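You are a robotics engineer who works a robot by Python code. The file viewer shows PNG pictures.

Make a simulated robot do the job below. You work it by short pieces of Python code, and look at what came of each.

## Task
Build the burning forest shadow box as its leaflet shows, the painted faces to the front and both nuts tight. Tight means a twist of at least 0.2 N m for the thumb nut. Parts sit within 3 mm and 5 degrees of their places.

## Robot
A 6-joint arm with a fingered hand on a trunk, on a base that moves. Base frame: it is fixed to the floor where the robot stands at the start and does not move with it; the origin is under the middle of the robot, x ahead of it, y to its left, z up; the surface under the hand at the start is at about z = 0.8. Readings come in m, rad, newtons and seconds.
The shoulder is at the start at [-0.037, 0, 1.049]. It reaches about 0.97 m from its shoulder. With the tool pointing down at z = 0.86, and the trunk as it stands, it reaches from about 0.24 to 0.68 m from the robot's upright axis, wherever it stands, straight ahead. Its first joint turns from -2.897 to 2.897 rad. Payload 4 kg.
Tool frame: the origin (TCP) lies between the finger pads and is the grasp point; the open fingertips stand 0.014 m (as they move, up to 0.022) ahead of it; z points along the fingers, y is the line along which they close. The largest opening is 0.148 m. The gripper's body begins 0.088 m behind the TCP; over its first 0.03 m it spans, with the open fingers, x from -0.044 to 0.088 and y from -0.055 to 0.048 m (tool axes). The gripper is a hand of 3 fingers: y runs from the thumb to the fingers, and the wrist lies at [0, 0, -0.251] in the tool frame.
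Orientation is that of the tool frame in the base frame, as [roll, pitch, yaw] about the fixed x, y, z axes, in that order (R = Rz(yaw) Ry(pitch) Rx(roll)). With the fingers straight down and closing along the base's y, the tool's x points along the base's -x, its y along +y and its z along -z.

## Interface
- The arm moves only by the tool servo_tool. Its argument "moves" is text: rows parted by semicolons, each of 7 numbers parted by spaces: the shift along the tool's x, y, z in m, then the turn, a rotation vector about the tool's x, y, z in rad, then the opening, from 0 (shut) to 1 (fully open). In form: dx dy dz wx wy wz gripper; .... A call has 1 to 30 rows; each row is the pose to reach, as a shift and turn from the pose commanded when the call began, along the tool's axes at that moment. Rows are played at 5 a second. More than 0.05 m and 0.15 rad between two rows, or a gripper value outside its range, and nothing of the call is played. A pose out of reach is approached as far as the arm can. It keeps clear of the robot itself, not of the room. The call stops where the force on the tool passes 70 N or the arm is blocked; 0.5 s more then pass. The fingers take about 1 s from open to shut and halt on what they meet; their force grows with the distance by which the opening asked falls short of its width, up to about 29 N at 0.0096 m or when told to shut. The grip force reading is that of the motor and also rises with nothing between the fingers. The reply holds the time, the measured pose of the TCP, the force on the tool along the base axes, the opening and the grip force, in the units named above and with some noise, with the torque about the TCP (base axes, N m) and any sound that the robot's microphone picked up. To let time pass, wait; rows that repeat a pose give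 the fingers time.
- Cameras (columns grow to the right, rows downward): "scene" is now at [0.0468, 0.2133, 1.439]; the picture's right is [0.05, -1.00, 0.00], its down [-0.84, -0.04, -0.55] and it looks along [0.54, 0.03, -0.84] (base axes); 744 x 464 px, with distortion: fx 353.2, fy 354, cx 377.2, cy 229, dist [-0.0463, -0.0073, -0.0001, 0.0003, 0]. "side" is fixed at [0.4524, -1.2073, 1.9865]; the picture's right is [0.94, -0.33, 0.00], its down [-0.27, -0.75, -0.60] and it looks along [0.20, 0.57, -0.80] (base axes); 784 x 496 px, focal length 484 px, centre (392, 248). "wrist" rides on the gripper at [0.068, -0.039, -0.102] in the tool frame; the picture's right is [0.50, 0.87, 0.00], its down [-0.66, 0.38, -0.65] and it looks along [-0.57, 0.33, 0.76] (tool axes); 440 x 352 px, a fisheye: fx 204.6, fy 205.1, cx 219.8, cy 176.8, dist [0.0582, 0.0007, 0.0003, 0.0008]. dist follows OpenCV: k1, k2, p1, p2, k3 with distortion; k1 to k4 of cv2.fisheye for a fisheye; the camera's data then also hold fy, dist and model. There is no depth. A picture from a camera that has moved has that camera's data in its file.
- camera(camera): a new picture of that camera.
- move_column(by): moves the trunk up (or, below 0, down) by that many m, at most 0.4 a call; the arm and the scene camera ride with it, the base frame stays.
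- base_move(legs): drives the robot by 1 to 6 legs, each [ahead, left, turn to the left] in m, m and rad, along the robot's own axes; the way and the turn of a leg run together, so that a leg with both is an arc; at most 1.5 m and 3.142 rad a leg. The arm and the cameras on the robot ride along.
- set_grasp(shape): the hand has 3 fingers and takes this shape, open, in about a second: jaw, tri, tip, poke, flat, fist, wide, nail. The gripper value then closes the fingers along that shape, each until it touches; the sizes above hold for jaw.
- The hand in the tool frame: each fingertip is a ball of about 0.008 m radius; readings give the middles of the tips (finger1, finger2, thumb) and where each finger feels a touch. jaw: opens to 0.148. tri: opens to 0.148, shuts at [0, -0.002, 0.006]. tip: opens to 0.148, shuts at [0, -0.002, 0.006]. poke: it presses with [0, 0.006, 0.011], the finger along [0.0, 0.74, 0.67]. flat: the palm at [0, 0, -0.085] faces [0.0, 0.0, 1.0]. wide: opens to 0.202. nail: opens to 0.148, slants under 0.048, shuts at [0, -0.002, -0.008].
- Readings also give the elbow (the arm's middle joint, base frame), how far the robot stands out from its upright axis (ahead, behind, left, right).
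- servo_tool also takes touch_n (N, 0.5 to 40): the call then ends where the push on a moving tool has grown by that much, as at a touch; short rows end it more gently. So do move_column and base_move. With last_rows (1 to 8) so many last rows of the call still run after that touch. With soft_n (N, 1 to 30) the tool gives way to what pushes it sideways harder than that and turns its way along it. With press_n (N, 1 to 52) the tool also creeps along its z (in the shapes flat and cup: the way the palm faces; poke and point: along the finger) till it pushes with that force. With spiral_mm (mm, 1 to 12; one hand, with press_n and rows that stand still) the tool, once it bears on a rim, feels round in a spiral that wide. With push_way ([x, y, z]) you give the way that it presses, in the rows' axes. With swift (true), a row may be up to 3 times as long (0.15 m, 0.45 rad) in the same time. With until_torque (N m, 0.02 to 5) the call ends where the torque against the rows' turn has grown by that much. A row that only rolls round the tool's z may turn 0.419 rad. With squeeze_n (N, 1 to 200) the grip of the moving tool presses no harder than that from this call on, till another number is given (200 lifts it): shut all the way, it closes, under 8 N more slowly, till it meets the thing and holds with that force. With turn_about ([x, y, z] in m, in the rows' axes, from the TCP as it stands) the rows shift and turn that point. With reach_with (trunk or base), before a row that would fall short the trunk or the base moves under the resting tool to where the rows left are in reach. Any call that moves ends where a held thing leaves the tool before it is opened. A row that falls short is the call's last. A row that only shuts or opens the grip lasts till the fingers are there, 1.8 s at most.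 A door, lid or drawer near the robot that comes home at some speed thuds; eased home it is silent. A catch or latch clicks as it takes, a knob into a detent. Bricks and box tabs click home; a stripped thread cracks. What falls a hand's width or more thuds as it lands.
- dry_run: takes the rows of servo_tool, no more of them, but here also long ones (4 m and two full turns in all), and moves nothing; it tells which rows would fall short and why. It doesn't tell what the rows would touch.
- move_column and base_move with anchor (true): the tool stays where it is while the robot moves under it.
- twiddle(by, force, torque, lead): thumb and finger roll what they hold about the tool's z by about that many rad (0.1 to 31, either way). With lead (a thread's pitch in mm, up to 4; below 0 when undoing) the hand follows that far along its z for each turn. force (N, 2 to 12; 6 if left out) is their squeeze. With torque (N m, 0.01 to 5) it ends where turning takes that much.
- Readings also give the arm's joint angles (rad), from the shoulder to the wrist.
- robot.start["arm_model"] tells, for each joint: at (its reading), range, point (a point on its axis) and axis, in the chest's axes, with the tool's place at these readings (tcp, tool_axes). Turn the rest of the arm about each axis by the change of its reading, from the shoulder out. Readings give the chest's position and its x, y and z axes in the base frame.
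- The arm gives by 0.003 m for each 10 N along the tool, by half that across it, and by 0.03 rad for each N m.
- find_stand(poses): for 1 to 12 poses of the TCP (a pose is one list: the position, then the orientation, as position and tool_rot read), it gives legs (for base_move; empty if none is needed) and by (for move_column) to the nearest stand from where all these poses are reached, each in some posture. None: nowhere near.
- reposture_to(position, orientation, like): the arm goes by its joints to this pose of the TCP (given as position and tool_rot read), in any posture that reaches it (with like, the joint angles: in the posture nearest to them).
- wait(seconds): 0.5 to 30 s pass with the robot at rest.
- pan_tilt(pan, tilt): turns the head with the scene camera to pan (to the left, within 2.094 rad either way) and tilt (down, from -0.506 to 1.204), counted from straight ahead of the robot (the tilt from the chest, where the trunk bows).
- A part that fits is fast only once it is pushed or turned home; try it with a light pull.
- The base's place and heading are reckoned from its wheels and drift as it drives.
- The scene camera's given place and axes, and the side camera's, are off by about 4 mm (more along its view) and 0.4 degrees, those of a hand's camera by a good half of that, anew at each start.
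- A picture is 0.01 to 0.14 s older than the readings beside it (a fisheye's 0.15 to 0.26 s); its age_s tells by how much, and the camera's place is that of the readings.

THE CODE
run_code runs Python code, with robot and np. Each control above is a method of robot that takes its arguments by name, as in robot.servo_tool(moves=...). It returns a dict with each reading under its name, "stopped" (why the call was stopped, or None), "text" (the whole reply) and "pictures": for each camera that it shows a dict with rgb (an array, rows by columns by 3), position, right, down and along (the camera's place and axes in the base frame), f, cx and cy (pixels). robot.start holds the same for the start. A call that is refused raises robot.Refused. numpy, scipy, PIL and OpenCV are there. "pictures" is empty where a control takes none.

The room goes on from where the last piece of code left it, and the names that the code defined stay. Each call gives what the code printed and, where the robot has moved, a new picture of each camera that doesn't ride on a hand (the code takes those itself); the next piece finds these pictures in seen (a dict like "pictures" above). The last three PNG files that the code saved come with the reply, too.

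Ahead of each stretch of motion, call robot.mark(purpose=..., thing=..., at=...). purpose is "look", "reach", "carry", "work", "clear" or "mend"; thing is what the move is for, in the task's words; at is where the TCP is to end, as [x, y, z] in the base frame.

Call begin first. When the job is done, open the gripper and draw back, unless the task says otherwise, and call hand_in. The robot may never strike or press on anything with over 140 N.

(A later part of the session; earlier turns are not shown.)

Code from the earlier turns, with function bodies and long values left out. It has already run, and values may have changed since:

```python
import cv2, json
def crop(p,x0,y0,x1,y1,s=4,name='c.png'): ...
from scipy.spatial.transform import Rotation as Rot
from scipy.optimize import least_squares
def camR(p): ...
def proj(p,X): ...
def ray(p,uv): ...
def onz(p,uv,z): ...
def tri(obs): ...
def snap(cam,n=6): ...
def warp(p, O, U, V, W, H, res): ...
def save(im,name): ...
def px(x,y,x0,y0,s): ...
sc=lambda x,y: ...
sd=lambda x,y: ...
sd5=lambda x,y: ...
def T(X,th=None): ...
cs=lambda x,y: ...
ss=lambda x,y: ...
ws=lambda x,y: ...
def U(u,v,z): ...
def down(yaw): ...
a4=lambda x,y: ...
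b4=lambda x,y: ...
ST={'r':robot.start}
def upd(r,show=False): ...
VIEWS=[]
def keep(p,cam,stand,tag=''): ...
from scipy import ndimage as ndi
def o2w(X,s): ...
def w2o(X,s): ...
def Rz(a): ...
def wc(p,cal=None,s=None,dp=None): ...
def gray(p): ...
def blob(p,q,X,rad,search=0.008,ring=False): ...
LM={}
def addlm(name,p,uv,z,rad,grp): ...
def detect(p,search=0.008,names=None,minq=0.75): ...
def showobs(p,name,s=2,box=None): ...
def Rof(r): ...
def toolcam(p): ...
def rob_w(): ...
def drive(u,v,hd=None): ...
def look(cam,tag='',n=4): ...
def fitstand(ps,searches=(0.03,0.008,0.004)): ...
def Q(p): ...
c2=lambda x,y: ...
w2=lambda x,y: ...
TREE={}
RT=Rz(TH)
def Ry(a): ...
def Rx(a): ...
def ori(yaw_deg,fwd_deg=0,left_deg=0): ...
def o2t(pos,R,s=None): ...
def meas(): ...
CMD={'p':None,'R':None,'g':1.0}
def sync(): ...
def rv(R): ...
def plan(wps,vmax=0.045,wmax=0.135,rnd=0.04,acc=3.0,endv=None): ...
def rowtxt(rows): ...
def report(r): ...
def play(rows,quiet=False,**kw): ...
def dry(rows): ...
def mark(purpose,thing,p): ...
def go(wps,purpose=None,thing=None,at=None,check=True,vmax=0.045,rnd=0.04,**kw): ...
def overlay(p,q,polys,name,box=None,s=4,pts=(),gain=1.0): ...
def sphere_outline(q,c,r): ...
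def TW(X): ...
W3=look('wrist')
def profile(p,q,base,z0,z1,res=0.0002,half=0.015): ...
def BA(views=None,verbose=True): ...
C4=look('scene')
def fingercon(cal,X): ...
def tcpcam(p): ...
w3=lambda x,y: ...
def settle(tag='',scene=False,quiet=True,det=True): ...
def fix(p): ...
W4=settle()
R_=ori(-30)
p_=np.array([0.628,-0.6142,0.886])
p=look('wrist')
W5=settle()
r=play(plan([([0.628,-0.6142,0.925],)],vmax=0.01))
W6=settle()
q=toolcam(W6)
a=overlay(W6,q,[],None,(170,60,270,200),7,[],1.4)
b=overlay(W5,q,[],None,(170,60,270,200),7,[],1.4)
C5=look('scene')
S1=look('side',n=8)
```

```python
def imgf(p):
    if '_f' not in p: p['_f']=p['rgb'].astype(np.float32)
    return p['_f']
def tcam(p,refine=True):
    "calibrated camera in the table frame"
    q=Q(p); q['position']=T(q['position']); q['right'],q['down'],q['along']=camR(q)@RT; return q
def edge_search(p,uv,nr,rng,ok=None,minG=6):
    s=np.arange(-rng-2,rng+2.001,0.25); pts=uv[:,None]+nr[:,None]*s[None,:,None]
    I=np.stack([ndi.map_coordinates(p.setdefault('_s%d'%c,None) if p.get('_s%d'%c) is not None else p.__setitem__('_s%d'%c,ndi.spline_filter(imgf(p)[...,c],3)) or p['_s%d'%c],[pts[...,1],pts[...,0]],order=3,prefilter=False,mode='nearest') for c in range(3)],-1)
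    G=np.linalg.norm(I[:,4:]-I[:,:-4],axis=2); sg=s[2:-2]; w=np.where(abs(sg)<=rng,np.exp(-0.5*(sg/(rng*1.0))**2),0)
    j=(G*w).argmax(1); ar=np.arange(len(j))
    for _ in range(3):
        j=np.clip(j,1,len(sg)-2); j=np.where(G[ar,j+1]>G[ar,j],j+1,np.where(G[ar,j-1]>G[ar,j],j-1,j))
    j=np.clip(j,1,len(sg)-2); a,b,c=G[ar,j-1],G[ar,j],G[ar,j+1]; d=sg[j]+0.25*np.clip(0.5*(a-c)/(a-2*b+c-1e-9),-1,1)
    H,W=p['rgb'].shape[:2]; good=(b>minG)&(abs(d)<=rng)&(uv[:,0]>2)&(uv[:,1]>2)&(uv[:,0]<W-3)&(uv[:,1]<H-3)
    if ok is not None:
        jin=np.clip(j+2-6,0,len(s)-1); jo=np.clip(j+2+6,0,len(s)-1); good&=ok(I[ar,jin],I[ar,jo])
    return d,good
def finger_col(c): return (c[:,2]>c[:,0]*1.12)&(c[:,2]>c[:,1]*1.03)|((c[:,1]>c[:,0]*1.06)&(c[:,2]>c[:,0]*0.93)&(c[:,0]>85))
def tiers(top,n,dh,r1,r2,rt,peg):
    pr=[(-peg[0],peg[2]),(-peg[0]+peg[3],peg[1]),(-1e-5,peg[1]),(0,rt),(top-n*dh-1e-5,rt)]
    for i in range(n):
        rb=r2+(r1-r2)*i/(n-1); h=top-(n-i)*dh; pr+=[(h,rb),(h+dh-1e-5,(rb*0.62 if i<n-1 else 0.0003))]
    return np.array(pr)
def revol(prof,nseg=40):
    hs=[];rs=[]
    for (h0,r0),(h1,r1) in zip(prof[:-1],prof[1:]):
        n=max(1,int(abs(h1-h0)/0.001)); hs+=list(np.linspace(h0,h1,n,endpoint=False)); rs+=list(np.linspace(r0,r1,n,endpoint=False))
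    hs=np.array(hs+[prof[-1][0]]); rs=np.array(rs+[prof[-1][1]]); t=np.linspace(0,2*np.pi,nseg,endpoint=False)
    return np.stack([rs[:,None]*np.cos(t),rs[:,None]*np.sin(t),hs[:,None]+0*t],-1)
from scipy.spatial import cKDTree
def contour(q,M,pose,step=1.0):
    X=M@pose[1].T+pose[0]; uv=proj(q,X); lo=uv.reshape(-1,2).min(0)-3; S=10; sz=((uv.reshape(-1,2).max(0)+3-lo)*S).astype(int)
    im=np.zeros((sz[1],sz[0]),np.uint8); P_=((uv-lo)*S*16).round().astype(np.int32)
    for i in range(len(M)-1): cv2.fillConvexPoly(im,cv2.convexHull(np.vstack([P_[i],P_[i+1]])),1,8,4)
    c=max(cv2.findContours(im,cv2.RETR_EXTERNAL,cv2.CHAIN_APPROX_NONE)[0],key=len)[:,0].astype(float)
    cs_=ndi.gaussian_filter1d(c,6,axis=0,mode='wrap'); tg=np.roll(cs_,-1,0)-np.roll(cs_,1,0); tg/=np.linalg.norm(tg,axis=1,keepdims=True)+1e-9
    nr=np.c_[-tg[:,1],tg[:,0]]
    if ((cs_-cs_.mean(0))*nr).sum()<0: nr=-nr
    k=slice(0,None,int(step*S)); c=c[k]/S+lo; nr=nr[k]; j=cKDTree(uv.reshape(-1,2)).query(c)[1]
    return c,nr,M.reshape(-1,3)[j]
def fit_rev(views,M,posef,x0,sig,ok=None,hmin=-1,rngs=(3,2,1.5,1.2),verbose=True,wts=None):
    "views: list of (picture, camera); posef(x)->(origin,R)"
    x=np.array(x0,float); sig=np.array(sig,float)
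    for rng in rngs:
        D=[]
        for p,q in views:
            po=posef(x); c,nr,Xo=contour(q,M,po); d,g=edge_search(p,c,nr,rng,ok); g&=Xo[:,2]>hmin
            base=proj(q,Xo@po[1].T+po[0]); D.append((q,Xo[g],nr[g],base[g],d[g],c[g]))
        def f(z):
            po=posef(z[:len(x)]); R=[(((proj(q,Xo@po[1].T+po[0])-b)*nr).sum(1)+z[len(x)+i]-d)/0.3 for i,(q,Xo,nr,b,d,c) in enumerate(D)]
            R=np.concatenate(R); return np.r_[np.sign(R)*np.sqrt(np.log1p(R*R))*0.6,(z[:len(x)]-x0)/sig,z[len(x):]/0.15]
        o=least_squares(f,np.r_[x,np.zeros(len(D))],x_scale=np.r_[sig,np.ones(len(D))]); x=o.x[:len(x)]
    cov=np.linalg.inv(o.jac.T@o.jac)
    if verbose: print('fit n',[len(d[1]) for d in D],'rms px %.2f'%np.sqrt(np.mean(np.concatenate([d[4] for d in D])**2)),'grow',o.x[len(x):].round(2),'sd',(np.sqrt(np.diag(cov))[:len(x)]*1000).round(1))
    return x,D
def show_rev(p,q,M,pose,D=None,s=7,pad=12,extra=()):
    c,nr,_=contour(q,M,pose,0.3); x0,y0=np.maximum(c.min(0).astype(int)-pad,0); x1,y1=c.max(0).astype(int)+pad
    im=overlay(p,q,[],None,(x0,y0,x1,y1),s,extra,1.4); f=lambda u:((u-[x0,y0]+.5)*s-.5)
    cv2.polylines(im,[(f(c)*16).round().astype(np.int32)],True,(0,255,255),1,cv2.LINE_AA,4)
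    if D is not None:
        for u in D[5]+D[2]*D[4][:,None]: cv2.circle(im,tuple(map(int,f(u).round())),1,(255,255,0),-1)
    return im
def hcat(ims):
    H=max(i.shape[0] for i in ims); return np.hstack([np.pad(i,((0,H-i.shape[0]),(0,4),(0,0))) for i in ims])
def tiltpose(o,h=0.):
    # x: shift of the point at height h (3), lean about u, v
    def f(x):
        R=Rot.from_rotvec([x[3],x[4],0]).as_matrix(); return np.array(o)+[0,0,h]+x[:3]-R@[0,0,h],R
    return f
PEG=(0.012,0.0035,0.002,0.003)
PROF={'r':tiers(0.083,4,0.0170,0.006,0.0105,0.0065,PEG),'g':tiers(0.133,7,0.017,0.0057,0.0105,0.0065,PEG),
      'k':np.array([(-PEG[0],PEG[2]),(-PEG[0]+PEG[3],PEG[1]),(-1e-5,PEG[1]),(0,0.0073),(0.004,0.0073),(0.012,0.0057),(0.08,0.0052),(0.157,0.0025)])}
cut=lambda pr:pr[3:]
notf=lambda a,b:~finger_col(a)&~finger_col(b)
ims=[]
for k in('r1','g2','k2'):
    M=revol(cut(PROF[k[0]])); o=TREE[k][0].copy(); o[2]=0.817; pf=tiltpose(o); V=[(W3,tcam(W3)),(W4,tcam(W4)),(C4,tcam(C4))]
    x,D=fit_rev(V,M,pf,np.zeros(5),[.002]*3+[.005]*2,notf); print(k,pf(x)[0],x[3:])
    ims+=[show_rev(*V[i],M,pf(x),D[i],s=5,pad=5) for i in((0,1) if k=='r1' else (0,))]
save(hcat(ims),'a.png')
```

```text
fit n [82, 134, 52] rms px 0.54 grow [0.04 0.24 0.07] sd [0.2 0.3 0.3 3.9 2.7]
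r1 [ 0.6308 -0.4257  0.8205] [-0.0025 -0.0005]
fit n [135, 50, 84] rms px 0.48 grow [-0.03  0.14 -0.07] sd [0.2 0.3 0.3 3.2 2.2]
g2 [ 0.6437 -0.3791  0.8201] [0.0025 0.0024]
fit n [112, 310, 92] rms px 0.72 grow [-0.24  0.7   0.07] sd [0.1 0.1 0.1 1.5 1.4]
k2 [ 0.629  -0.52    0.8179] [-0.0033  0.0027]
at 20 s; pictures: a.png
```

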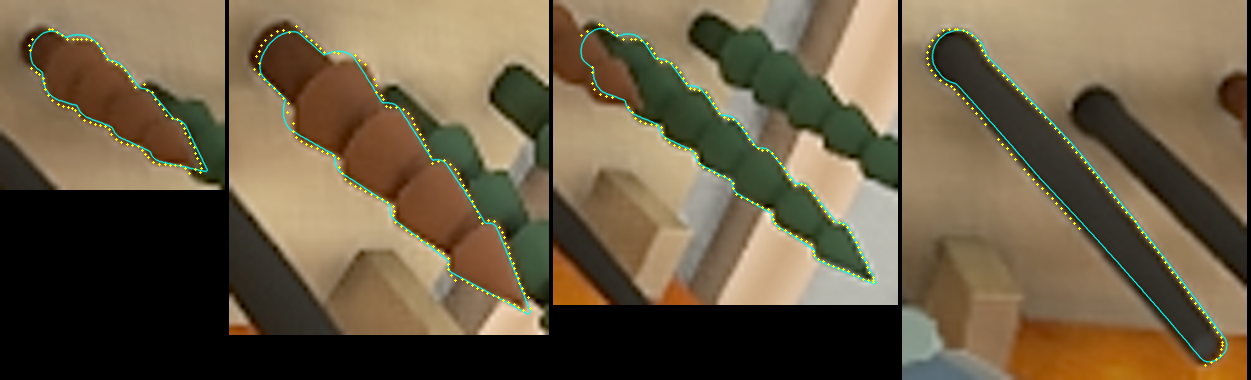

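```python
def revolN(prof,ns,nseg=40):
    H=np.concatenate([np.linspace(a,b,n,endpoint=False) for a,b,n in zip(prof[:-1],prof[1:],ns)]+[prof[-1:]]); t=np.linspace(0,2*np.pi,nseg,endpoint=False)
    return np.stack([H[:,1:]*np.cos(t),H[:,1:]*np.sin(t),H[:,:1]+0*t],-1)
def nsof(prof): return [max(1,int(abs(b[0]-a[0])/0.001)) for a,b in zip(prof[:-1],prof[1:])]
def shape(kind,s,peg=None):
    if kind=='k':
        pr=[(0,s[0]),(s[1],s[0]),(s[2],s[3]),(0.05,s[4]),(0.10,s[5]),(s[6],s[7])]
    else:
        n=4 if kind=='r' else 7; ht,top,r2,r1,neck,rt=s; dh=(top-ht)/n; pr=[(0,rt),(ht-1e-5,rt)]
        for i in range(n):
            rb=r2+(r1-r2)*i/(n-1); h=ht+i*dh; pr+=[(h,rb),(h+dh-1e-5,(rb*neck*100 if i<n-1 else 0.0003))]
    if peg is not None: pr=[(-peg[0],peg[2]),(-peg[0]+peg[3],peg[1]),(-1e-5,peg[1])]+pr
    return np.array(pr)
SH={'r':np.array([.018,.085,.0105,.006,.006,.0065]),'g':np.array([.017,.135,.0105,.0057,.006,.0065]),'k':np.array([.0075,.004,.012,.006,.0058,.005,.158,.003])}
def fit_gen(views,modelf,x0,sig,ok=notf,rngs=(3,2,1.5,1.2),verbose=True):
    "views: (picture,camera,key); modelf(x,key)->ring points in the camera's frame"
    x=np.array(x0,float); sig=np.array(sig,float); I0=(np.zeros(3),np.eye(3))
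    for rng in rngs:
        D=[]
        for p,q,key in views:
            M=modelf(x,key); c,nr,Xo=contour(q,M,I0); j=cKDTree(M.reshape(-1,3)).query(Xo)[1]; d,g=edge_search(p,c,nr,rng,ok)
            D.append((q,j[g],nr[g],proj(q,Xo)[g],d[g],c[g],key))
        def f(z):
            Ms={k:modelf(z,k).reshape(-1,3) for k in{d[6] for d in D}}
            R=np.concatenate([(((proj(q,Ms[k][j])-b)*nr).sum(1)-d)/0.3 for q,j,nr,b,d,c,k in D]); return np.r_[np.sign(R)*np.sqrt(np.log1p(R*R))*0.6,(z-x0)/sig]
        o=least_squares(f,x,x_scale=sig); x=o.x
    if verbose: print('fit n',[len(d[1]) for d in D],'med px %.2f'%np.median(abs(np.concatenate([d[4] for d in D]))),'sd',(np.sqrt(np.diag(np.linalg.inv(o.jac.T@o.jac)))*1000).round(1))
    return x,D
I0=(np.zeros(3),np.eye(3)); ZT=0.8175
ims=[]
for kind,sets in {'r':{'r1':(W3,W4,W5,W6,C4),'r2':(W4,C4)},'g':{'g1':(C4,),'g2':(W3,C4),'g3':(W3,C4)},'k':{'k1':(W3,C4),'k2':(W3,W4,W5,W6,C4),'k4':(W3,W4,W5,W6,C4),'k3':(W3,C4)}}.items():
    ks=list(sets); n=len(SH[kind]); ns=nsof(shape(kind,SH[kind]))
    def mf(x,k):
        i=n+1+2*ks.index(k); return revolN(shape(kind,x[:n]),ns)+[TREE[k][0][0]+x[i],TREE[k][0][1]+x[i+1],ZT+x[n]]
    V=[(p,tcam(p),k) for k in ks for p in sets[k]]
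    x,D=fit_gen(V,mf,np.r_[SH[kind],np.zeros(1+2*len(ks))],[.002]*n+[.001]+[.002]*(2*len(ks))); SH[kind]=x[:n]; print(kind,x[:n],'z',ZT+x[n])
    for k in ks:
        i=n+1+2*ks.index(k); TREE[k]=(np.array([TREE[k][0][0]+x[i],TREE[k][0][1]+x[i+1],ZT]),TREE[k][1]); print(k,TREE[k][0])
    x[n+1:]=0
    for i in {'r':(1,5),'g':(1,),'k':(3,)}[kind]: ims.append(show_rev(V[i][0],V[i][1],mf(x,V[i][2]),I0,D[i],s=5,pad=5))
save(hcat(ims),'a.png')
```

```text
fit n [89, 156, 139, 93, 58, 139, 62] med px 0.25 sd [0.3 0.3 0.1 0.1 0.2 0.1 0.3 0.1 0.2 0.1 0. ]
r [0.0218 0.0856 0.011  0.0064 0.0051 0.0069] z 0.8167522289673794
r1 [ 0.6307 -0.4257  0.8175]
r2 [ 0.6281 -0.6139  0.8175]
fit n [84, 141, 86, 115, 100] med px 0.13 sd [0.7 0.6 0.1 0.1 0.3 0.2 0.5 0.5 0.3 0.1 0.2 0.2 0.1]
g [0.0206 0.1345 0.0108 0.0056 0.0052 0.007 ] z 0.8174601834928757
g1 [ 0.6325 -0.3321  0.8175]
g2 [ 0.644  -0.3793  0.8175]
g3 [ 0.6398 -0.6616  0.8175]
fit n [154, 96, 145, 354, 350, 238, 97, 145, 355, 352, 140, 103, 106, 97] med px 0.26 sd [0.1 0.9 1.1 0.1 0.  0.  0.3 0.  0.3 0.1 0.1 0.1 0.1 0.1 0.1 0.1 0.1]
k [0.0079 0.0038 0.0137 0.006  0.0061 0.0051 0.1589 0.0029] z 0.8163719289201903
k1 [ 0.6425 -0.4735  0.8175]
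k2 [ 0.6293 -0.5198  0.8175]
k4 [ 0.6269 -0.7083  0.8175]
k3 [ 0.6412 -0.5676  0.8175]
at 20 s; pictures: a.png
```

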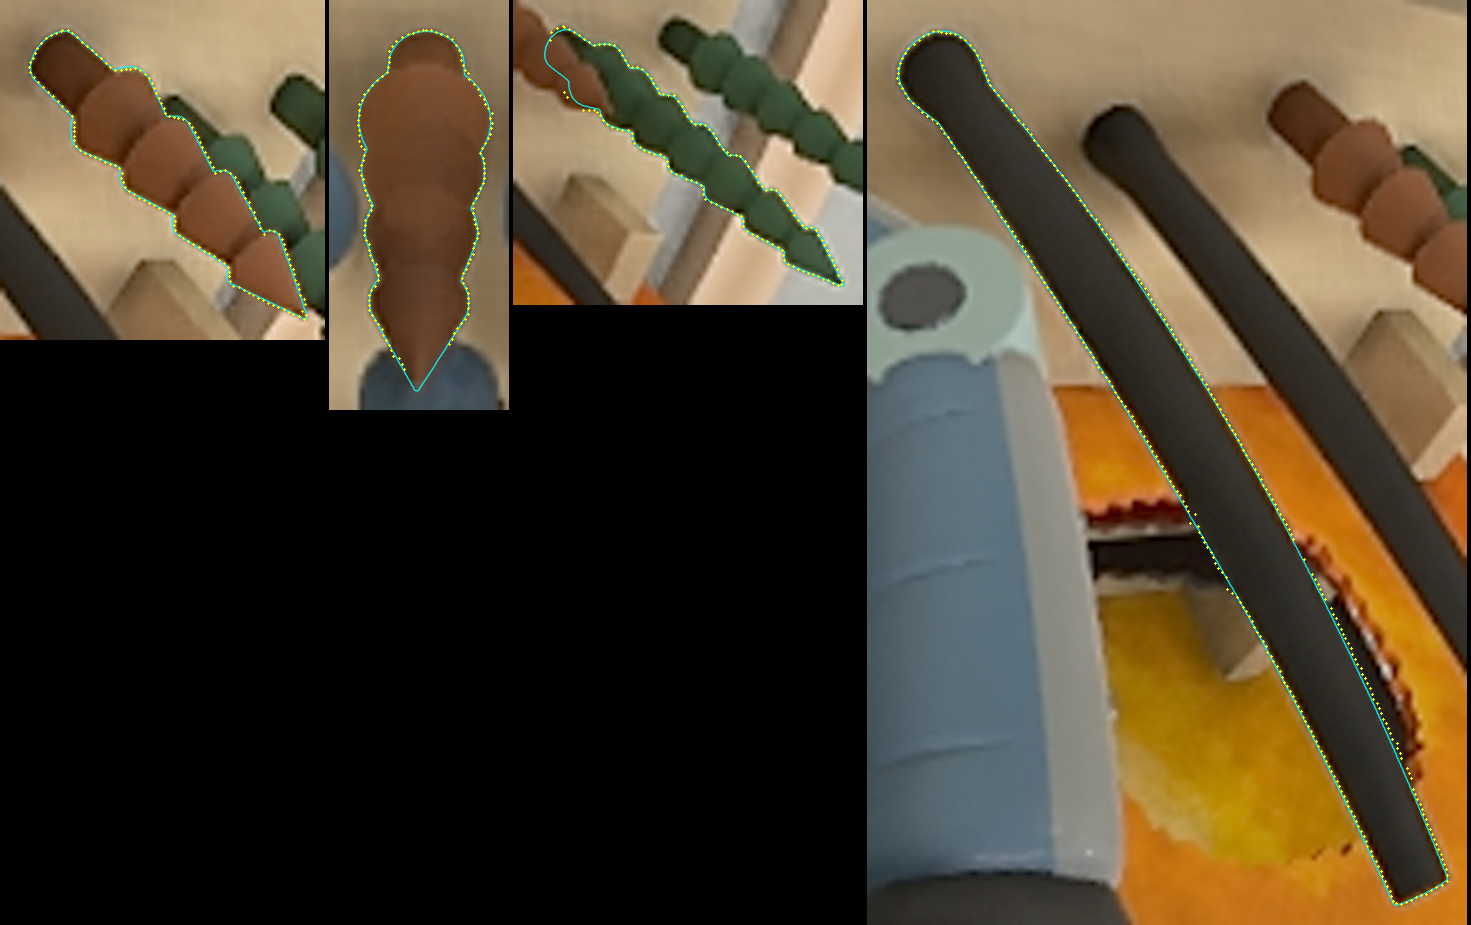

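```python
ZT=0.8168
inok=lambda a,b:~finger_col(a)
p5,R5=tcpcam(W5); p6,R6=tcpcam(W6)
print('tree base in tool frame at grasp',(np.r_[TREE['r2'][0][:2],ZT]-p5)@R5)
hg=p5[2]-0.006-ZT; o=np.r_[TREE['r2'][0][:2],ZT]+p6-p5; pf=tiltpose(o,hg); ns=nsof(shape('r',SH['r'],PEG))
def mf(x,k):
    po=pf(x); return revolN(shape('r',SH['r'],x[5:]),ns)@po[1].T+po[0]
detect(C5,0.005); detect(S1,0.005)
V=[(W6,tcam(W6),0),(C5,tcam(C5),0),(S1,tcam(S1),0)]
x,D=fit_gen(V[:2],mf,np.r_[0,0,0,0,-0.03,PEG],[.001,.001,.001,.05,.05,.003,.0005,.001,.002],inok); print(x,hg)
save(hcat([show_rev(V[i][0],V[i][1],mf(x,0),I0,D[i] if i<2 else None,s=(9,16,20)[i],pad=6) for i in range(3)]),'a.png')
h=px(1048-700,309,170,60,7); print('tray hole',onz(tcam(W6),h,ZT),np.linalg.norm(onz(tcam(W6),(h[0]+4.1,h[1]),ZT)-onz(tcam(W6),(h[0]-4.1,h[1]),ZT)))
```

```text
tree base in tool frame at grasp [0.0002 0.0002 0.0683]
fit n [111, 57] med px 0.24 sd [0.3 0.1 0.4 1.8 4.2 1.9 0.4 1.  1.7]
[-0.0001 -0.0002 -0.0014 -0.0044 -0.0467  0.014   0.0038  0.002   0.0021] 0.06226260758957569
tray hole [ 0.6257 -0.6149  0.8168] 0.008609636861858267
at 20 s; pictures: a.png
```

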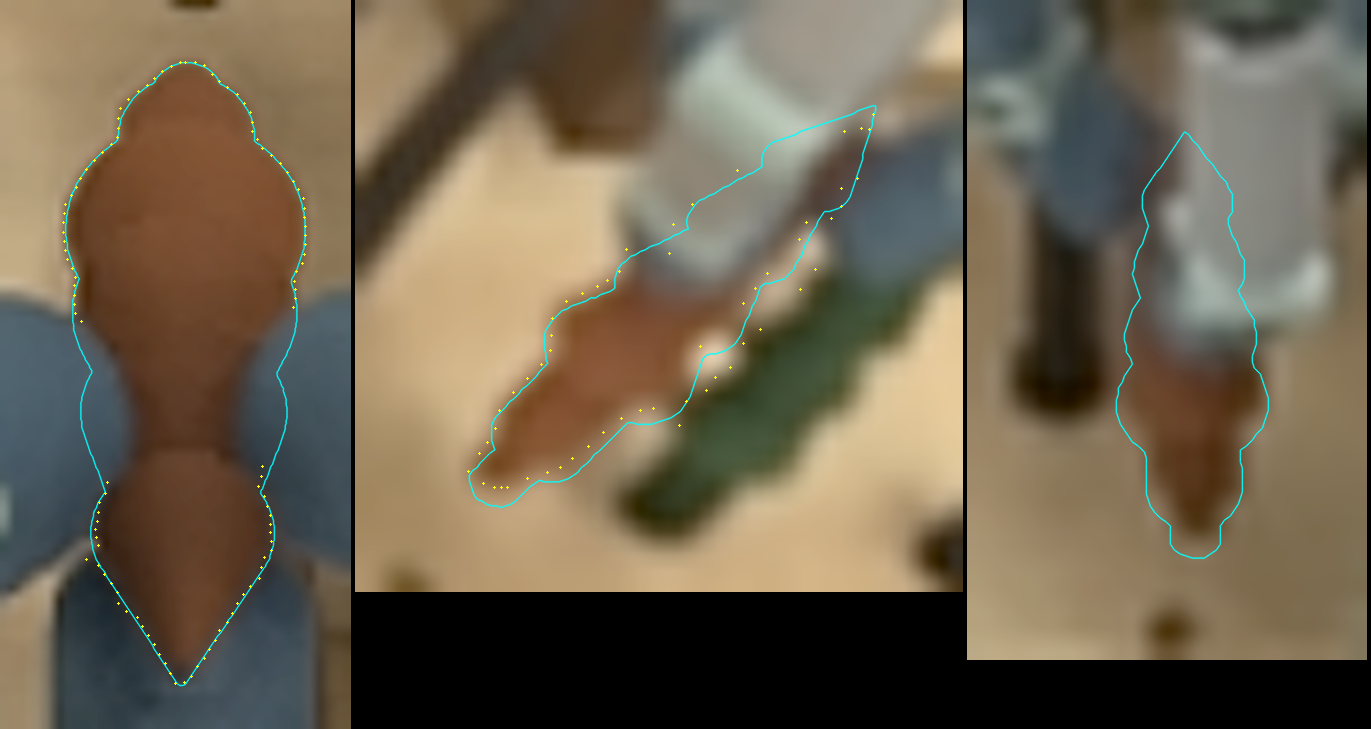

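```python
def treeM(k,peg=None): 
    pr=shape(k[0],SH[k[0]],peg); return revolN(pr,nsof(pr))
STANDING={k:np.r_[TREE[k][0][:2],ZT] for k in TREE if k!='r2'}
def refine(p,trees=(),sig=(0.003,0.003),useLM=True,verbose=True,rngs=(3,1.5,1.2)):
    dp=np.zeros(6); sg=np.array([sig[0]]*3+[sig[1]]*3); names=list(p.get('obs',{})) if useLM else []
    def cam(dp):
        p['dp']=dp; return tcam(p)
    for rng in (rngs if trees else rngs[:1]):
        q=cam(dp); D=[]
        for k in trees:
            M=treeM(k)+STANDING[k]; uv=proj(q,M[::10,0])
            if not((uv>0)&(uv<p['rgb'].shape[1::-1])).all(1).any(): continue
            c,nr,Xo=contour(q,M,I0,1.5); d,g=edge_search(p,c,nr,rng,notf); D.append((Xo[g],nr[g],proj(q,Xo)[g],d[g]))
        def f(z):
            q=cam(z); R=[(((proj(q,X)-b)*nr).sum(1)-d)/0.3 for X,nr,b,d in D]; R=[np.sign(r)*np.sqrt(np.log1p(r*r))*0.5 for r in R]
            if names:
                e=(proj(q,T(np.array([LM[n]['X'] for n in names])))-np.array([p['obs'][n] for n in names])).ravel()/0.25; R.append(np.sign(e)*np.sqrt(np.log1p(e*e/4)*4))
            return np.concatenate(R+[z/sg])
        o=least_squares(f,dp,x_scale=sg); dp=o.x
    p['dp']=dp
    if verbose: print(p['tag'],'dp',(dp*1000).round(1),'sd',(np.sqrt(np.diag(np.linalg.inv(o.jac.T@o.jac)))*1000).round(1),names)
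for p in (W3,W4,W5,W6):
    p['dp']=np.zeros(6); a=tcpcam(p); refine(p,['k4','k2','k1','r1','g3']); b=tcpcam(p); m=o2t(p['rd']['position'],Rof(p['rd']))
    print('  given',a[0],'refined',b[0],'reading',m[0],'rot given/reading vs refined',(rv(a[1]@b[1].T)*1000).round(1),(rv(m[1]@b[1].T)*1000).round(1), p['rd']['joint angles'])
print('tray hole',onz(tcam(W6),h,ZT))
refine(C4);refine(C5)
```

```text
W8 dp [ 2.  -0.6  0.4 -0.8 -0.   0.4] sd [0.9 0.8 0.5 0.2 0.2 0.2] ['H1', 'H2', 'F3', 'F2', 'H3']
  given [ 0.6325 -0.614   1.0019] refined [ 0.6319 -0.6137  1.0025] reading [ 0.6315 -0.6138  1.0048] rot given/reading vs refined [-0.2  2.  -0.7] [2.6 3.3 0.5] [0.539, 0.953, 0.0, 0.787, 0.056, 1.314, -1.696]
W10 dp [ 1.3 -0.6 -0.6  0.1 -0.3 -0.4] sd [0.6 0.6 0.4 0.1 0.1 0.1] ['H1', 'H2']
  given [ 0.6253 -0.6126  0.8876] refined [ 0.6254 -0.6128  0.8873] reading [ 0.6248 -0.6135  0.8894] rot given/reading vs refined [-0.9  1.3  0.1] [1.1 2.8 0.4] [0.534, 1.063, 0.0, 0.908, 0.061, 1.086, -1.707]
W11 dp [ 1.9 -0.6 -0.6 -0.3  0.1  1.2] sd [0.5 0.6 0.4 0.  0.1 0.1] ['H1', 'H2']
  given [ 0.6283 -0.6142  0.8851] refined [ 0.6283 -0.614   0.8864] reading [ 0.628  -0.6148  0.8878] rot given/reading vs refined [-0.9  1.8  0. ] [1.5 2.8 0.4] [0.532, 1.077, 0.0, 0.881, 0.059, 1.098, -1.703]
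W12 dp [-0.1  0.7 -0.7  1.   1.3  1.6] sd [0.7 0.7 0.4 0.1 0.2 0.2] ['H1', 'H2']
  given [ 0.6273 -0.6156  0.9222] refined [ 0.6286 -0.6147  0.9237] reading [ 0.6295 -0.6154  0.9252] rot given/reading vs refined [ 0.1 -0.1  1. ] [1.4 2.3 0.8] [0.536, 1.026, 0.0, 0.873, 0.059, 1.157, -1.703]
tray hole [ 0.6276 -0.6141  0.8168]
S9 dp [ 0.  -0.2  0.1  0.2  0.2  0.1] sd [1.7 0.7 0.3 1.2 0.7 0.6] ['A1', 'A2', 'A3', 'D1', 'D2', 'D3', 'E1', 'E2', 'E3', 'E4', 'F1', 'F2', 'F3', 'G1', 'G2', 'H1', 'H2', 'oL', 'oR', 'gL', 'kM', 'gR', 'kL1', 'kL2', 'kR', 'gF', 'K1', 'K2']
S13 dp [ 0.1 -0.   0.1  0.3  0.   0.1] sd [1.7 0.8 0.3 1.2 0.8 0.6] ['A1', 'A2', 'A3', 'D1', 'D2', 'D3', 'E1', 'E2', 'E3', 'E4', 'F1', 'F2', 'F3', 'G1', 'G2', 'H1', 'oL', 'oR', 'gL', 'kM', 'gR', 'kL1', 'kL2', 'kR', 'gF', 'K1', 'K2']
at 20 s; pictures: none, as the robot has not moved
```

```python
HELD={}
def fit_held(p,kind,hg,prior=None,fitpeg=False,name='a.png',extra=(),sig_lean=0.05,sig_sh=0.001):
    "pose of the held tree in the tool frame; hg: height of the fingertips above its shoulder"
    q=toolcam(p); pr=shape(kind,SH[kind],PEG); ns=nsof(pr); F=np.diag([1.,-1,-1])
    def po(x):
        R=Rot.from_rotvec([x[3],x[4],0]).as_matrix()@F; return np.array([0,0,0.006])+x[:3]-R@[0,0,hg],R
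    def mf(x,k):
        o,R=po(x); M=revolN(shape(kind,SH[kind],x[5:] if fitpeg else PEG),ns)@R.T+o
        return M if k==0 else M@tc[1].T+tc[0]
    tc=tcpcam(p); x0=np.zeros(5) if prior is None else prior[:5]; sg=[sig_sh]*3+[sig_lean]*2
    if fitpeg: x0=np.r_[x0,PEG]; sg+=[.003,.0005,.001,.002]
    V=[(p,q,0)]+[(e,tcam(e),1) for e in extra]
    x,D=fit_gen(V,mf,x0,sg,inok,rngs=(5,3,2,1.5,1.2) if prior is None else (2.5,1.5,1.2)); o,R=po(x)
    HELD.update(kind=kind,hg=hg,x=x,o=o,ax=R[:,2]); print('held: shift',(x[:3]*1000).round(1),'lean deg',np.degrees(x[3:5]).round(2),'shoulder',o,x[5:])
    im=hcat([show_rev(V[i][0],V[i][1],mf(x,V[i][2]),I0,D[i],s=6 if i==0 else 10,pad=14 if i==0 else 5) for i in range(len(V))])
    if name: save(im,name)
    return im
def align(R,ax_tool,ax=np.array([0,0,1.])):
    a=R@ax_tool; c=np.cross(a,ax); s=np.linalg.norm(c)
    return Rot.from_rotvec(c/(s+1e-12)*np.arctan2(s,a@ax)).as_matrix()@R
def tree_pose(hole,h,yaw):
    "TCP pose with the tree upright and its shoulder h above the hole"
    R=align(ori(yaw) if np.isscalar(yaw) else yaw,HELD['ax']); return T(LM[hole]['X'])+[0,0,h]-R@HELD['o'],R
PEG=(0.013,0.0038,0.002,0.0025)
fit_held(W6,'r',0.0636,fitpeg=True)
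fix(W6)
pT,RT_=tree_pose('oR',0.028,-75); print(pT)
wps=[([0.60,-0.605,0.955],),([0.47,-0.42,0.98],ori(-35)),([0.375,0.10,0.975],ori(-65)),([0.385,0.315,0.96],RT_),(pT,RT_)]
rows=plan(wps,rnd=0.09); print(len(rows),dry(rows))
```

```text
fit n [110] med px 0.17 sd [0.4 0.2 0.6 3.  4.6 2.  0.4 1.  1.7]
held: shift [0.2 0.  0.4] lean deg [-0.9  -2.36] shoulder [-0.0025  0.0011  0.07  ] [0.0137 0.0038 0.002  0.0022]
cam-cmd [ 0.6 -0.5 -1.3] [ 2.   0.4 -0.6] tcp [ 0.6286 -0.6147  0.9237]
[0.483  0.3125 0.922 ]
28 every row is in reach
at 20 s; pictures: scene, side, a.png
```

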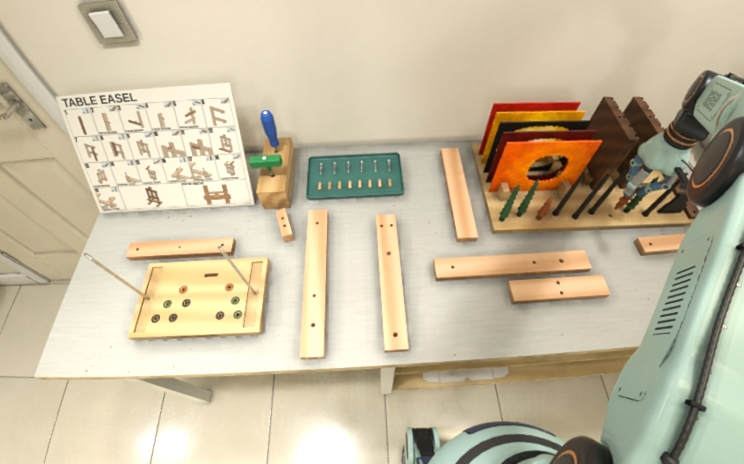

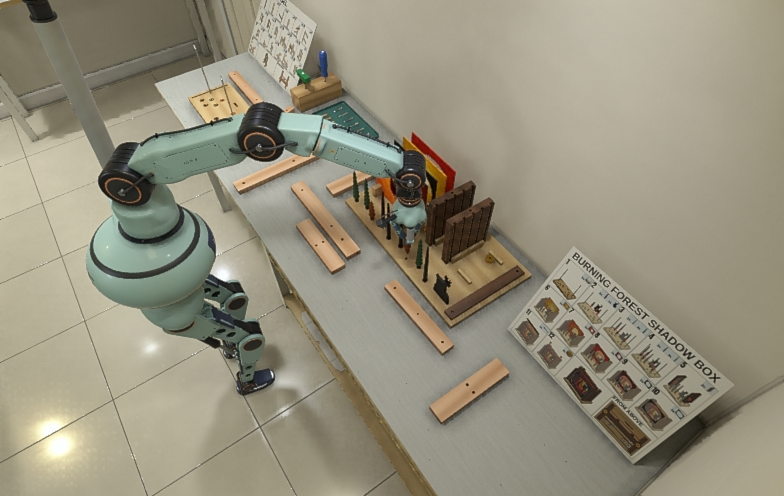

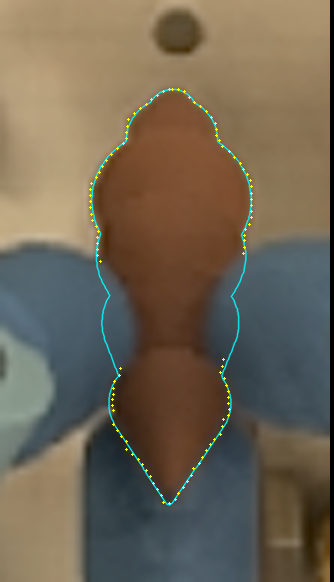

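```python
PEG=(0.0137,0.0038,0.002,0.0022)
q=toolcam(W4)
for nm,uv in {'PIP':px(359,511,0,0,3),'DIP':px(524,461,0,0,3)}.items():
    d=ray(q,uv); t=(0.009-q['position'][0])/d[0]; print(nm,q['position']+t*d)
def finger_pts(g):
    rt=0.008+0.074*g; L1,L2,L3=0.047,0.031,0.028
    def ch(a):
        t1=a[0]; t2=t1-a[1]; t3=t2-0.6*a[1]; P=[np.array([0.037,-0.088])]
        for L,t in((L1,t1),(L2,t2),(L3,t3)): P.append(P[-1]+L*np.array([np.sin(t),np.cos(t)]))
        return np.array(P)
    return ch(least_squares(lambda a:ch(a)[-1]-[rt,0.006],[0.2,0.5]).x)
print(finger_pts(0.16))
_fp={}
def hand_dist(Xt,g):
    "distance of tool-frame points to the hand"
    g=round(g,2); 
    if g not in _fp: _fp[g]=finger_pts(g)
    fp=_fp[g]; ds={}
    def seg(a,b,r):
        t=np.clip((Xt-a)@(b-a)/((b-a)@(b-a)),0,1); return np.linalg.norm(Xt-a-t[:,None]*(b-a),axis=1)-r
    for nm,az in(('f1',30),('f2',150),('th',270)):
        e=np.array([np.cos(np.radians(az)),np.sin(np.radians(az)),0]); P=[e*r+[0,0,z] for r,z in fp]
        ds[nm]=np.min([seg(P[i],P[i+1],(0.012,0.0105,0.009)[i]) for i in range(3)],0)
    rr=np.hypot(Xt[:,0],Xt[:,1]); dr=rr-0.048; dz=np.maximum(Xt[:,2]+0.087,-0.30-Xt[:,2])
    ds['palm']=np.where((dr>0)&(dz>0),np.hypot(dr,dz),np.maximum(dr,dz))
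    ds['cam']=seg(np.array([0.035,-0.02,-0.115]),np.array([0.074,-0.043,-0.108]),0.02)
    return ds
OBS={}
def vline(p,z0,z1,r): z=np.arange(z1,z0,-0.004); return (np.c_[0*z+p[0],0*z+p[1],z],r+0*z)
def tree_obs(kind,b):
    pr=shape(kind,SH[kind]); h=np.arange(pr[-1,0],0,-0.004); return (np.c_[0*h+b[0],0*h+b[1],h+b[2]],np.interp(h,pr[:,0],pr[:,1]) if kind=='k' else np.interp(h,[0.02,pr[-1,0]-0.016,pr[-1,0]],[0.011,0.0062,0.0005]))
def plate(c,a,b,r,step=0.008):
    A=np.linspace(-1,1,max(2,int(2*np.linalg.norm(a)/step)+1)); B_=np.linspace(-1,1,max(2,int(2*np.linalg.norm(b)/step)+1))
    X=(np.array(c)+A[:,None,None]*np.array(a)+B_[None,:,None]*np.array(b)).reshape(-1,3); return X,np.full(len(X),r)
for k,b in STANDING.items(): OBS[k]=tree_obs(k[0],b)
OBS['rodR']=vline((0.468,0.2525),0.82,1.03,0.0025); OBS['rodL']=vline((0.467,0.4925),0.82,1.03,0.0025)
for nm,u in dict(orange=.7225,dred=.756,black=.789,yellow=.824,red=.858).items(): OBS[nm]=plate([u,-0.430,0.902],[0.0024,0.11,0],[0,0,0.085],0.002)
OBS['w1']=plate([.788,-.6075,.903],[.07,0,0],[0,0,.084],0.011); OBS['w2']=plate([.786,-.687,.903],[.07,0,0],[0,0,.084],0.011)
OBS['deer']=plate([.628,-.782,.87],[0,.035,0],[0,0,.055],0.003)
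def clearance(rows,held=None,skip=(),show=0.015):
    best={}; prev=(CMD['p'],CMD['R'],CMD['g'])
    for i,row in enumerate(rows):
        for f in((0.33,0.67,1.0) if np.linalg.norm(row[0]-prev[0])>0.012 else (1.0,)):
            p=prev[0]+(row[0]-prev[0])*f; R=prev[1]@Rot.from_rotvec(rv(prev[1].T@row[1])*f).as_matrix(); g=prev[2]+(row[2]-prev[2])*f
            for k,(X,r) in OBS.items():
                if k in skip: continue
                m=np.linalg.norm(X-p,axis=1)<0.33
                if not m.any(): continue
                Xt=(X[m]-p)@R; ds=hand_dist(Xt,max(g,ST.get('gmin',0)))
                if held is not None: dd,j=held[0].query(Xt); ds['held']=dd-held[1][j]
                for part,d in ds.items():
                    d=(d-r[m]).min()
                    if d<best.get(k,(9,))[0]: best[k]=(d,part,i)
        prev=row
    print('clear:',{k:('%.0f'%(d*1000),part,'%d/%d'%(i+1,len(rows))) for k,(d,part,i) in best.items() if d<show})
    return min([b[0] for b in best.values()]+[1])
def held_tree():
    X,r=tree_obs(HELD['kind'],[0,0,0]); h=np.r_[X[:,2],-0.005,-0.011]; r=np.r_[r,0.004,0.004]
    return cKDTree(HELD['o']+h[:,None]*HELD['ax']),r
ST['gmin']=0.06
wps=[([0.595,-0.612,0.95],),([0.47,-0.42,0.98],ori(-35)),([0.365,0.12,0.975],ori(-65)),([0.385,0.35,0.96],RT_),(pT,RT_)]
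rows=plan(wps,rnd=0.09); clearance(rows,held_tree(),show=0.03); print(len(rows),dry(rows))
```

```text
PIP [ 0.009  -0.0491 -0.043 ]
DIP [ 0.009  -0.0297 -0.018 ]
[[ 0.037  -0.088 ]
 [ 0.0506 -0.043 ]
 [ 0.0393 -0.0141]
 [ 0.0198  0.006 ]]
clear: {'k3': ('17', 'f2', '3/29'), 'g3': ('26', 'th', '1/29'), 'rodR': ('8', 'palm', '29/29')}
29 every row is in reach
at 20 s; pictures: scene, side
```

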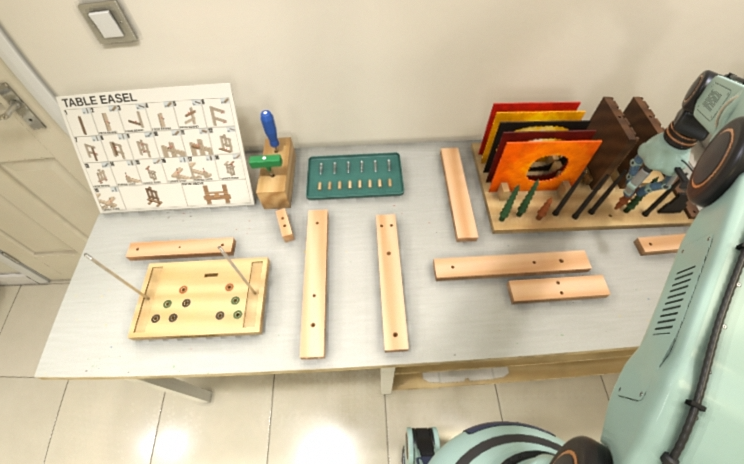

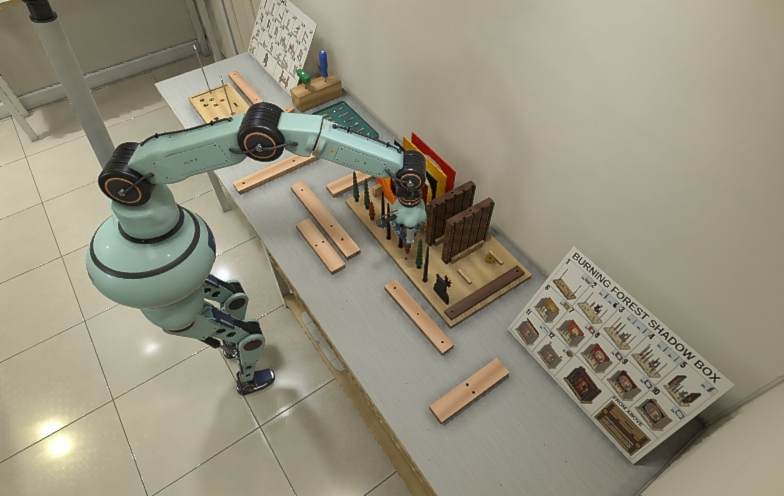

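```python
mark('carry','short red tree',pT); r=play(rows)
W7,C6=settle(scene=True); print(list(W7['obs']))
overlay(W7,Q(W7),[],'b.png',None,3,[l['X'] for l in LM.values()],1.1); fit_held(W7,'r',0.0636,HELD['x']);
```

```text
t25.9 meas [0.4822 0.3088 0.9205] d-cmd(mm) [-0.8 -3.8 -1.5] rot(mrad) [-4. -1.  1.] F [-0.5 -0.3 -0.1] M [-0.02 -0.02  0.02] open 0.0086 gf 14.7 
    touch: [[0.0073, 0.0027, 0.0054], [-0.0034, 0.0018, 0.0058], [0.0008, -0.0079, 0.006]]
    joints allow a turn about the tool's z of: [2.269, -3.665]
['A1', 'A2', 'A3', 'E1', 'E2', 'E4', 'K1', 'K2']
fit n [112] med px 0.21 sd [0.4 0.2 0.6 2.9 4.5]
held: shift [0.1 0.1 0.3] lean deg [-0.73 -1.72] shoulder [-0.0018  0.0009  0.0698] []
at 26 s; pictures: scene, side, b.png, a.png
```

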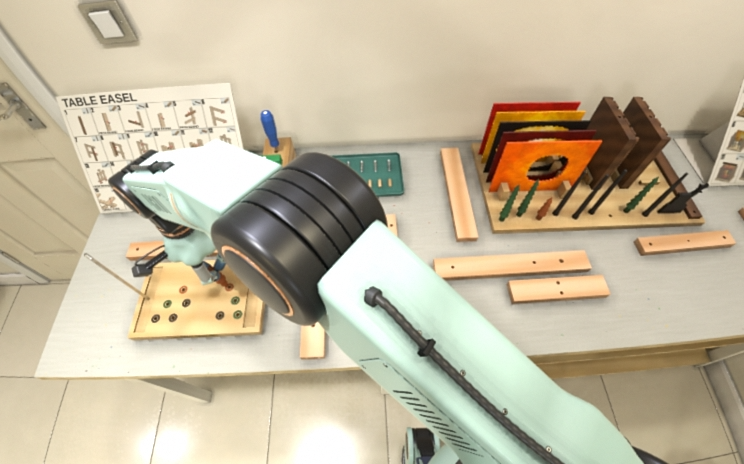

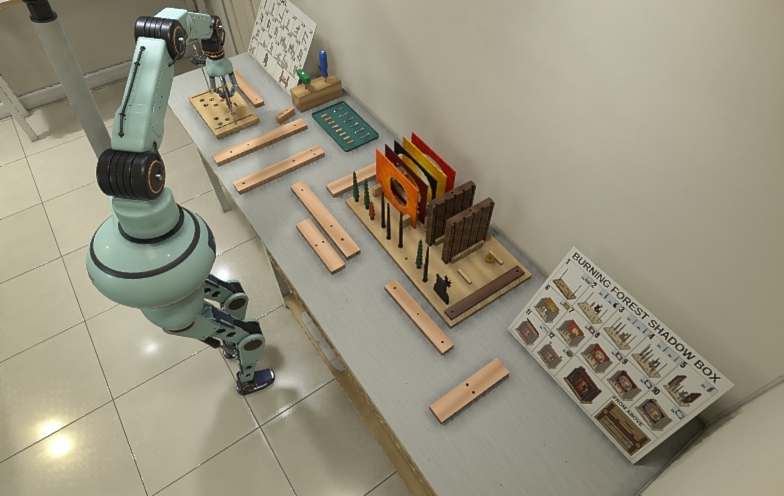

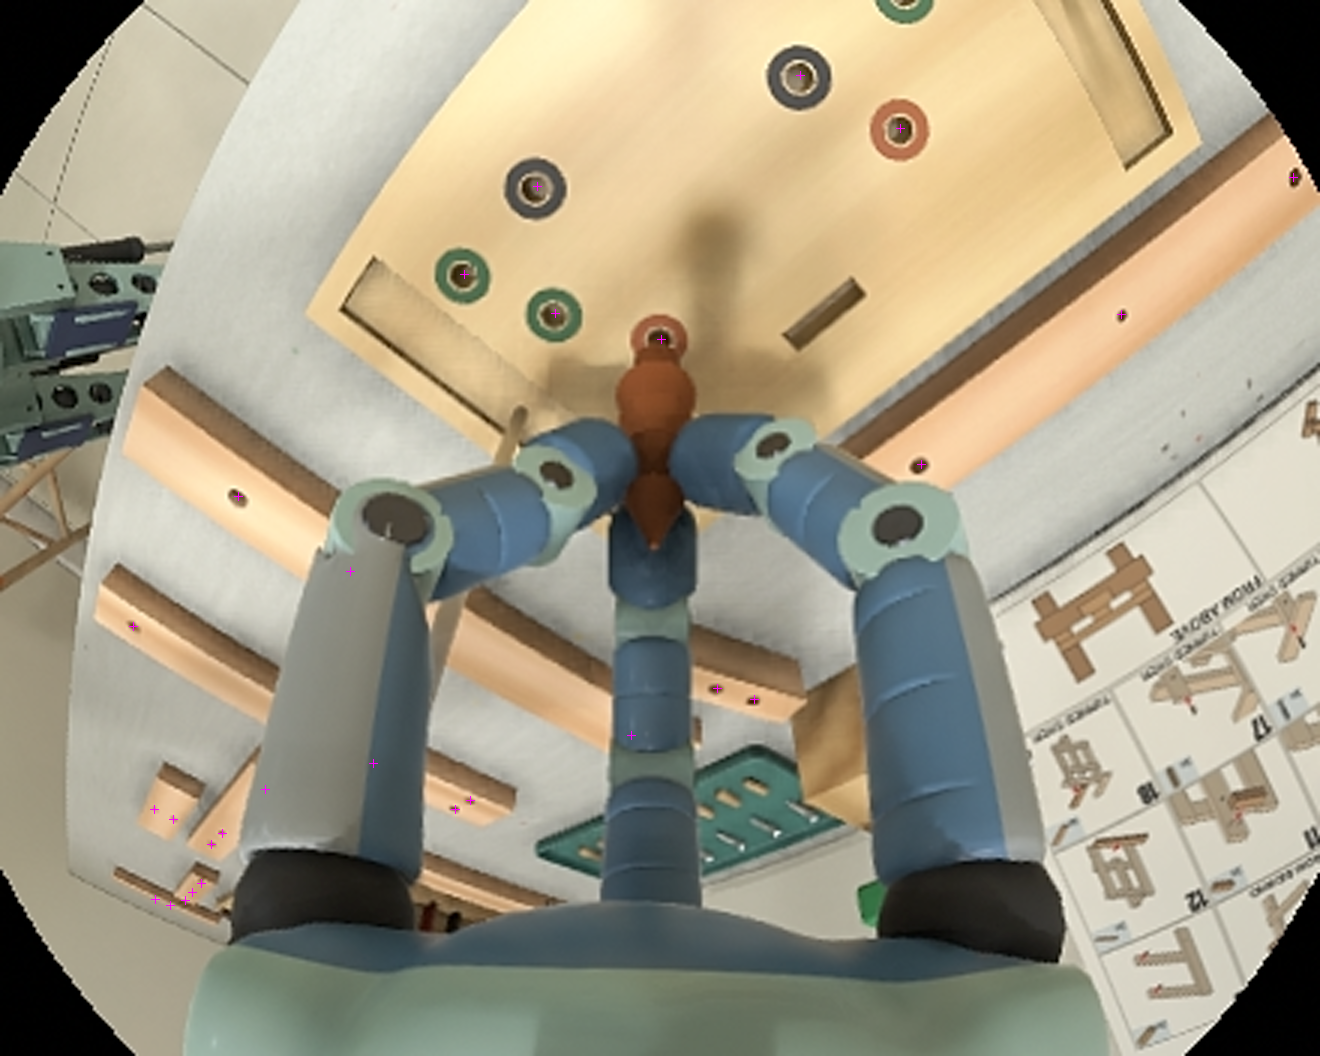

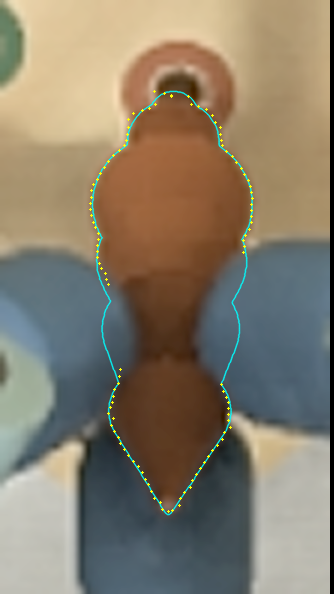

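```python
RING=0.010
def ringfit(p,X,rad=RING,minfrac=0.45):
    q=Q(p); t=np.linspace(0,2*np.pi,48,endpoint=False); e=np.c_[np.cos(t),np.sin(t),0*t]; c=np.array(X,float); rr=rad
    H,W=p['rgb'].shape[:2]; uv0=proj(q,c)
    if not(0<uv0[0]<W and 0<uv0[1]<H): return None
    wood=lambda a,b:(b[:,0]>b[:,2]*1.15)&(b[:,1]>b[:,0]*0.72)&(b[:,1]<b[:,0]*0.97)&(b[:,1]>a[:,1]*1.12)&(b[:,0]>95)&~(finger_col(a)&(a[:,2]>a[:,0]*1.3)&(a[:,2]>a[:,1]*1.1))
    for rng in(3.0,1.8,1.0):
        uv=proj(q,c+rr*e); tg=np.roll(uv,-1,0)-np.roll(uv,1,0); nr=np.c_[tg[:,1],-tg[:,0]]; nr/=np.linalg.norm(nr,axis=1,keepdims=True)
        if ((uv-uv.mean(0))*nr).sum()<0: nr=-nr
        d,g=edge_search(p,uv,nr,rng,wood,8)
        if g.mean()<minfrac: return None
        f=lambda z:np.r_[((proj(q,c+[z[0],z[1],0]+z[2]*e[g])-uv[g])*nr[g]).sum(1)-d[g],(z[2]-rad)/0.001]
        o=least_squares(f,[0,0,rr],loss='cauchy',f_scale=0.3,x_scale=0.001); c=c+[o.x[0],o.x[1],0]; rr=o.x[2]
    inl=(abs(o.fun[:-1])<0.4).sum()/48
    return (proj(q,c),rr,inl) if inl>=minfrac else None
def rings(p,verbose=False):
    for n,l in LM.items():
        if l['grp']=='box':
            p['obs'].pop(n,None)
            if l.get('covered'): continue
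            o=ringfit(p,l['X'])
            if o:
                p['obs'][n]=o[0]
                if verbose: print(n,o[0],round(o[1],5),round(o[2],2))
rings(W7,True); detect(C6,0.005)
for p in (W3,W4,W5,W6,W7): p['sig']=4
for p in (W4,W5,W6): p['obs']={}
S1['obs']={}
BA(verbose=4); print({n:e.round(2) for n,e in zip(W7['obs'],W7['res'])})
def peg_err(p,hole):
    a,R=tcpcam(p); o=a+R@HELD['o']; ax=R@HELD['ax']; tip=o-ax*PEG[0]; e=tip-T(LM[hole]['X'])
    print('peg tip - hole (mm)',(e*1000).round(2),'lean deg',np.degrees(ax[:2]).round(2)); return e
fit_held(W6,'r',0.0636,HELD['x'],name=None); peg_err(W7,'oR'); fit_held(W7,'r',0.0636,HELD['x'],extra=[C6]); peg_err(W7,'oR')
```

```text
oL [299.4918  42.9606] 0.0097 1.0
oR [219.2229 113.3843] 0.00975 0.71
kM [266.0237  25.5401] 0.00968 1.0
gR [184.2131 104.7724] 0.00959 1.0
kR [177.8512  62.5512] 0.00968 1.0
gF [153.5877  91.6756] 0.00963 1.0
scene [ 7.3  9.1 -3.7  0.8 -2.4  0.6] +- [1.3 1.  1.  0.9 1.6 1.7]
wrist [ 2.7  1.9  3.9  1.7 -1.9 -0.7] +- [1.3 1.2 1.1 0.3 1.4 1.5]
side [-0.7  3.1  6.9  0.3  0.1 -1.6] +- [1.8 1.8 1.6 2.7 2.7 2.6]
z {'A': 0.8175, 'D': 0.8177, 'E': 0.8181, 'F': 0.8184, 'G': 0.8183, 'H': 0.8188, 'J': 0.818, 'K': 0.8282, 'box': 0.8246} +- 0.0021
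S9 28 med 0.04 max 0.14 H2 [-0. -0. -0.  0.  0.  0.]
S13 27 med 0.05 max 0.09 gR [-0. -0.  0.  0. -0.  0.]
W15 14 med 0.17 max 0.55 A1 [ 0.4 -0.   0.5  0.1  0.1 -0.3]
S16 18 med 0.04 max 0.22 gF [-0.  0.  0.  0. -0. -0.]
{'A1': array([-0.34,  0.43]), 'A2': array([-0.2 ,  0.27]), 'A3': array([0.22, 0.03]), 'E1': array([ 0.04, -0.16]), 'E2': array([0.06, 0.11]), 'E4': array([0.01, 0.15]), 'K1': array([0.2 , 0.22]), 'K2': array([ 0.1 , -0.03]), 'oL': array([-0.05, -0.  ]), 'oR': array([ 0.1, -0.1]), 'kM': array([-0.08, -0.15]), 'gR': array([-0.22,  0.04]), 'kR': array([ 0.01, -0.06]), 'gF': array([0.16, 0.09])}
fit n [109] med px 0.16 sd [0.4 0.2 0.6 2.5 3.7]
held: shift [ 0.6 -0.1  0.6] lean deg [-0.89 -2.35] shoulder [-0.002   0.0009  0.0701] []
peg tip - hole (mm) [-1.4  -0.11 10.31] lean deg [-0.17  0.23]
fit n [114, 55] med px 0.22 sd [0.2 0.1 0.3 2.4 3.5]
held: shift [ 1.1 -0.4 -0.4] lean deg [-0.84 -2.  ] shoulder [-0.0011  0.0005  0.0691] []
peg tip - hole (mm) [-2.01  0.77 11.3 ] lean deg [-0.03 -0.1 ]
at 26 s; pictures: a.png
```

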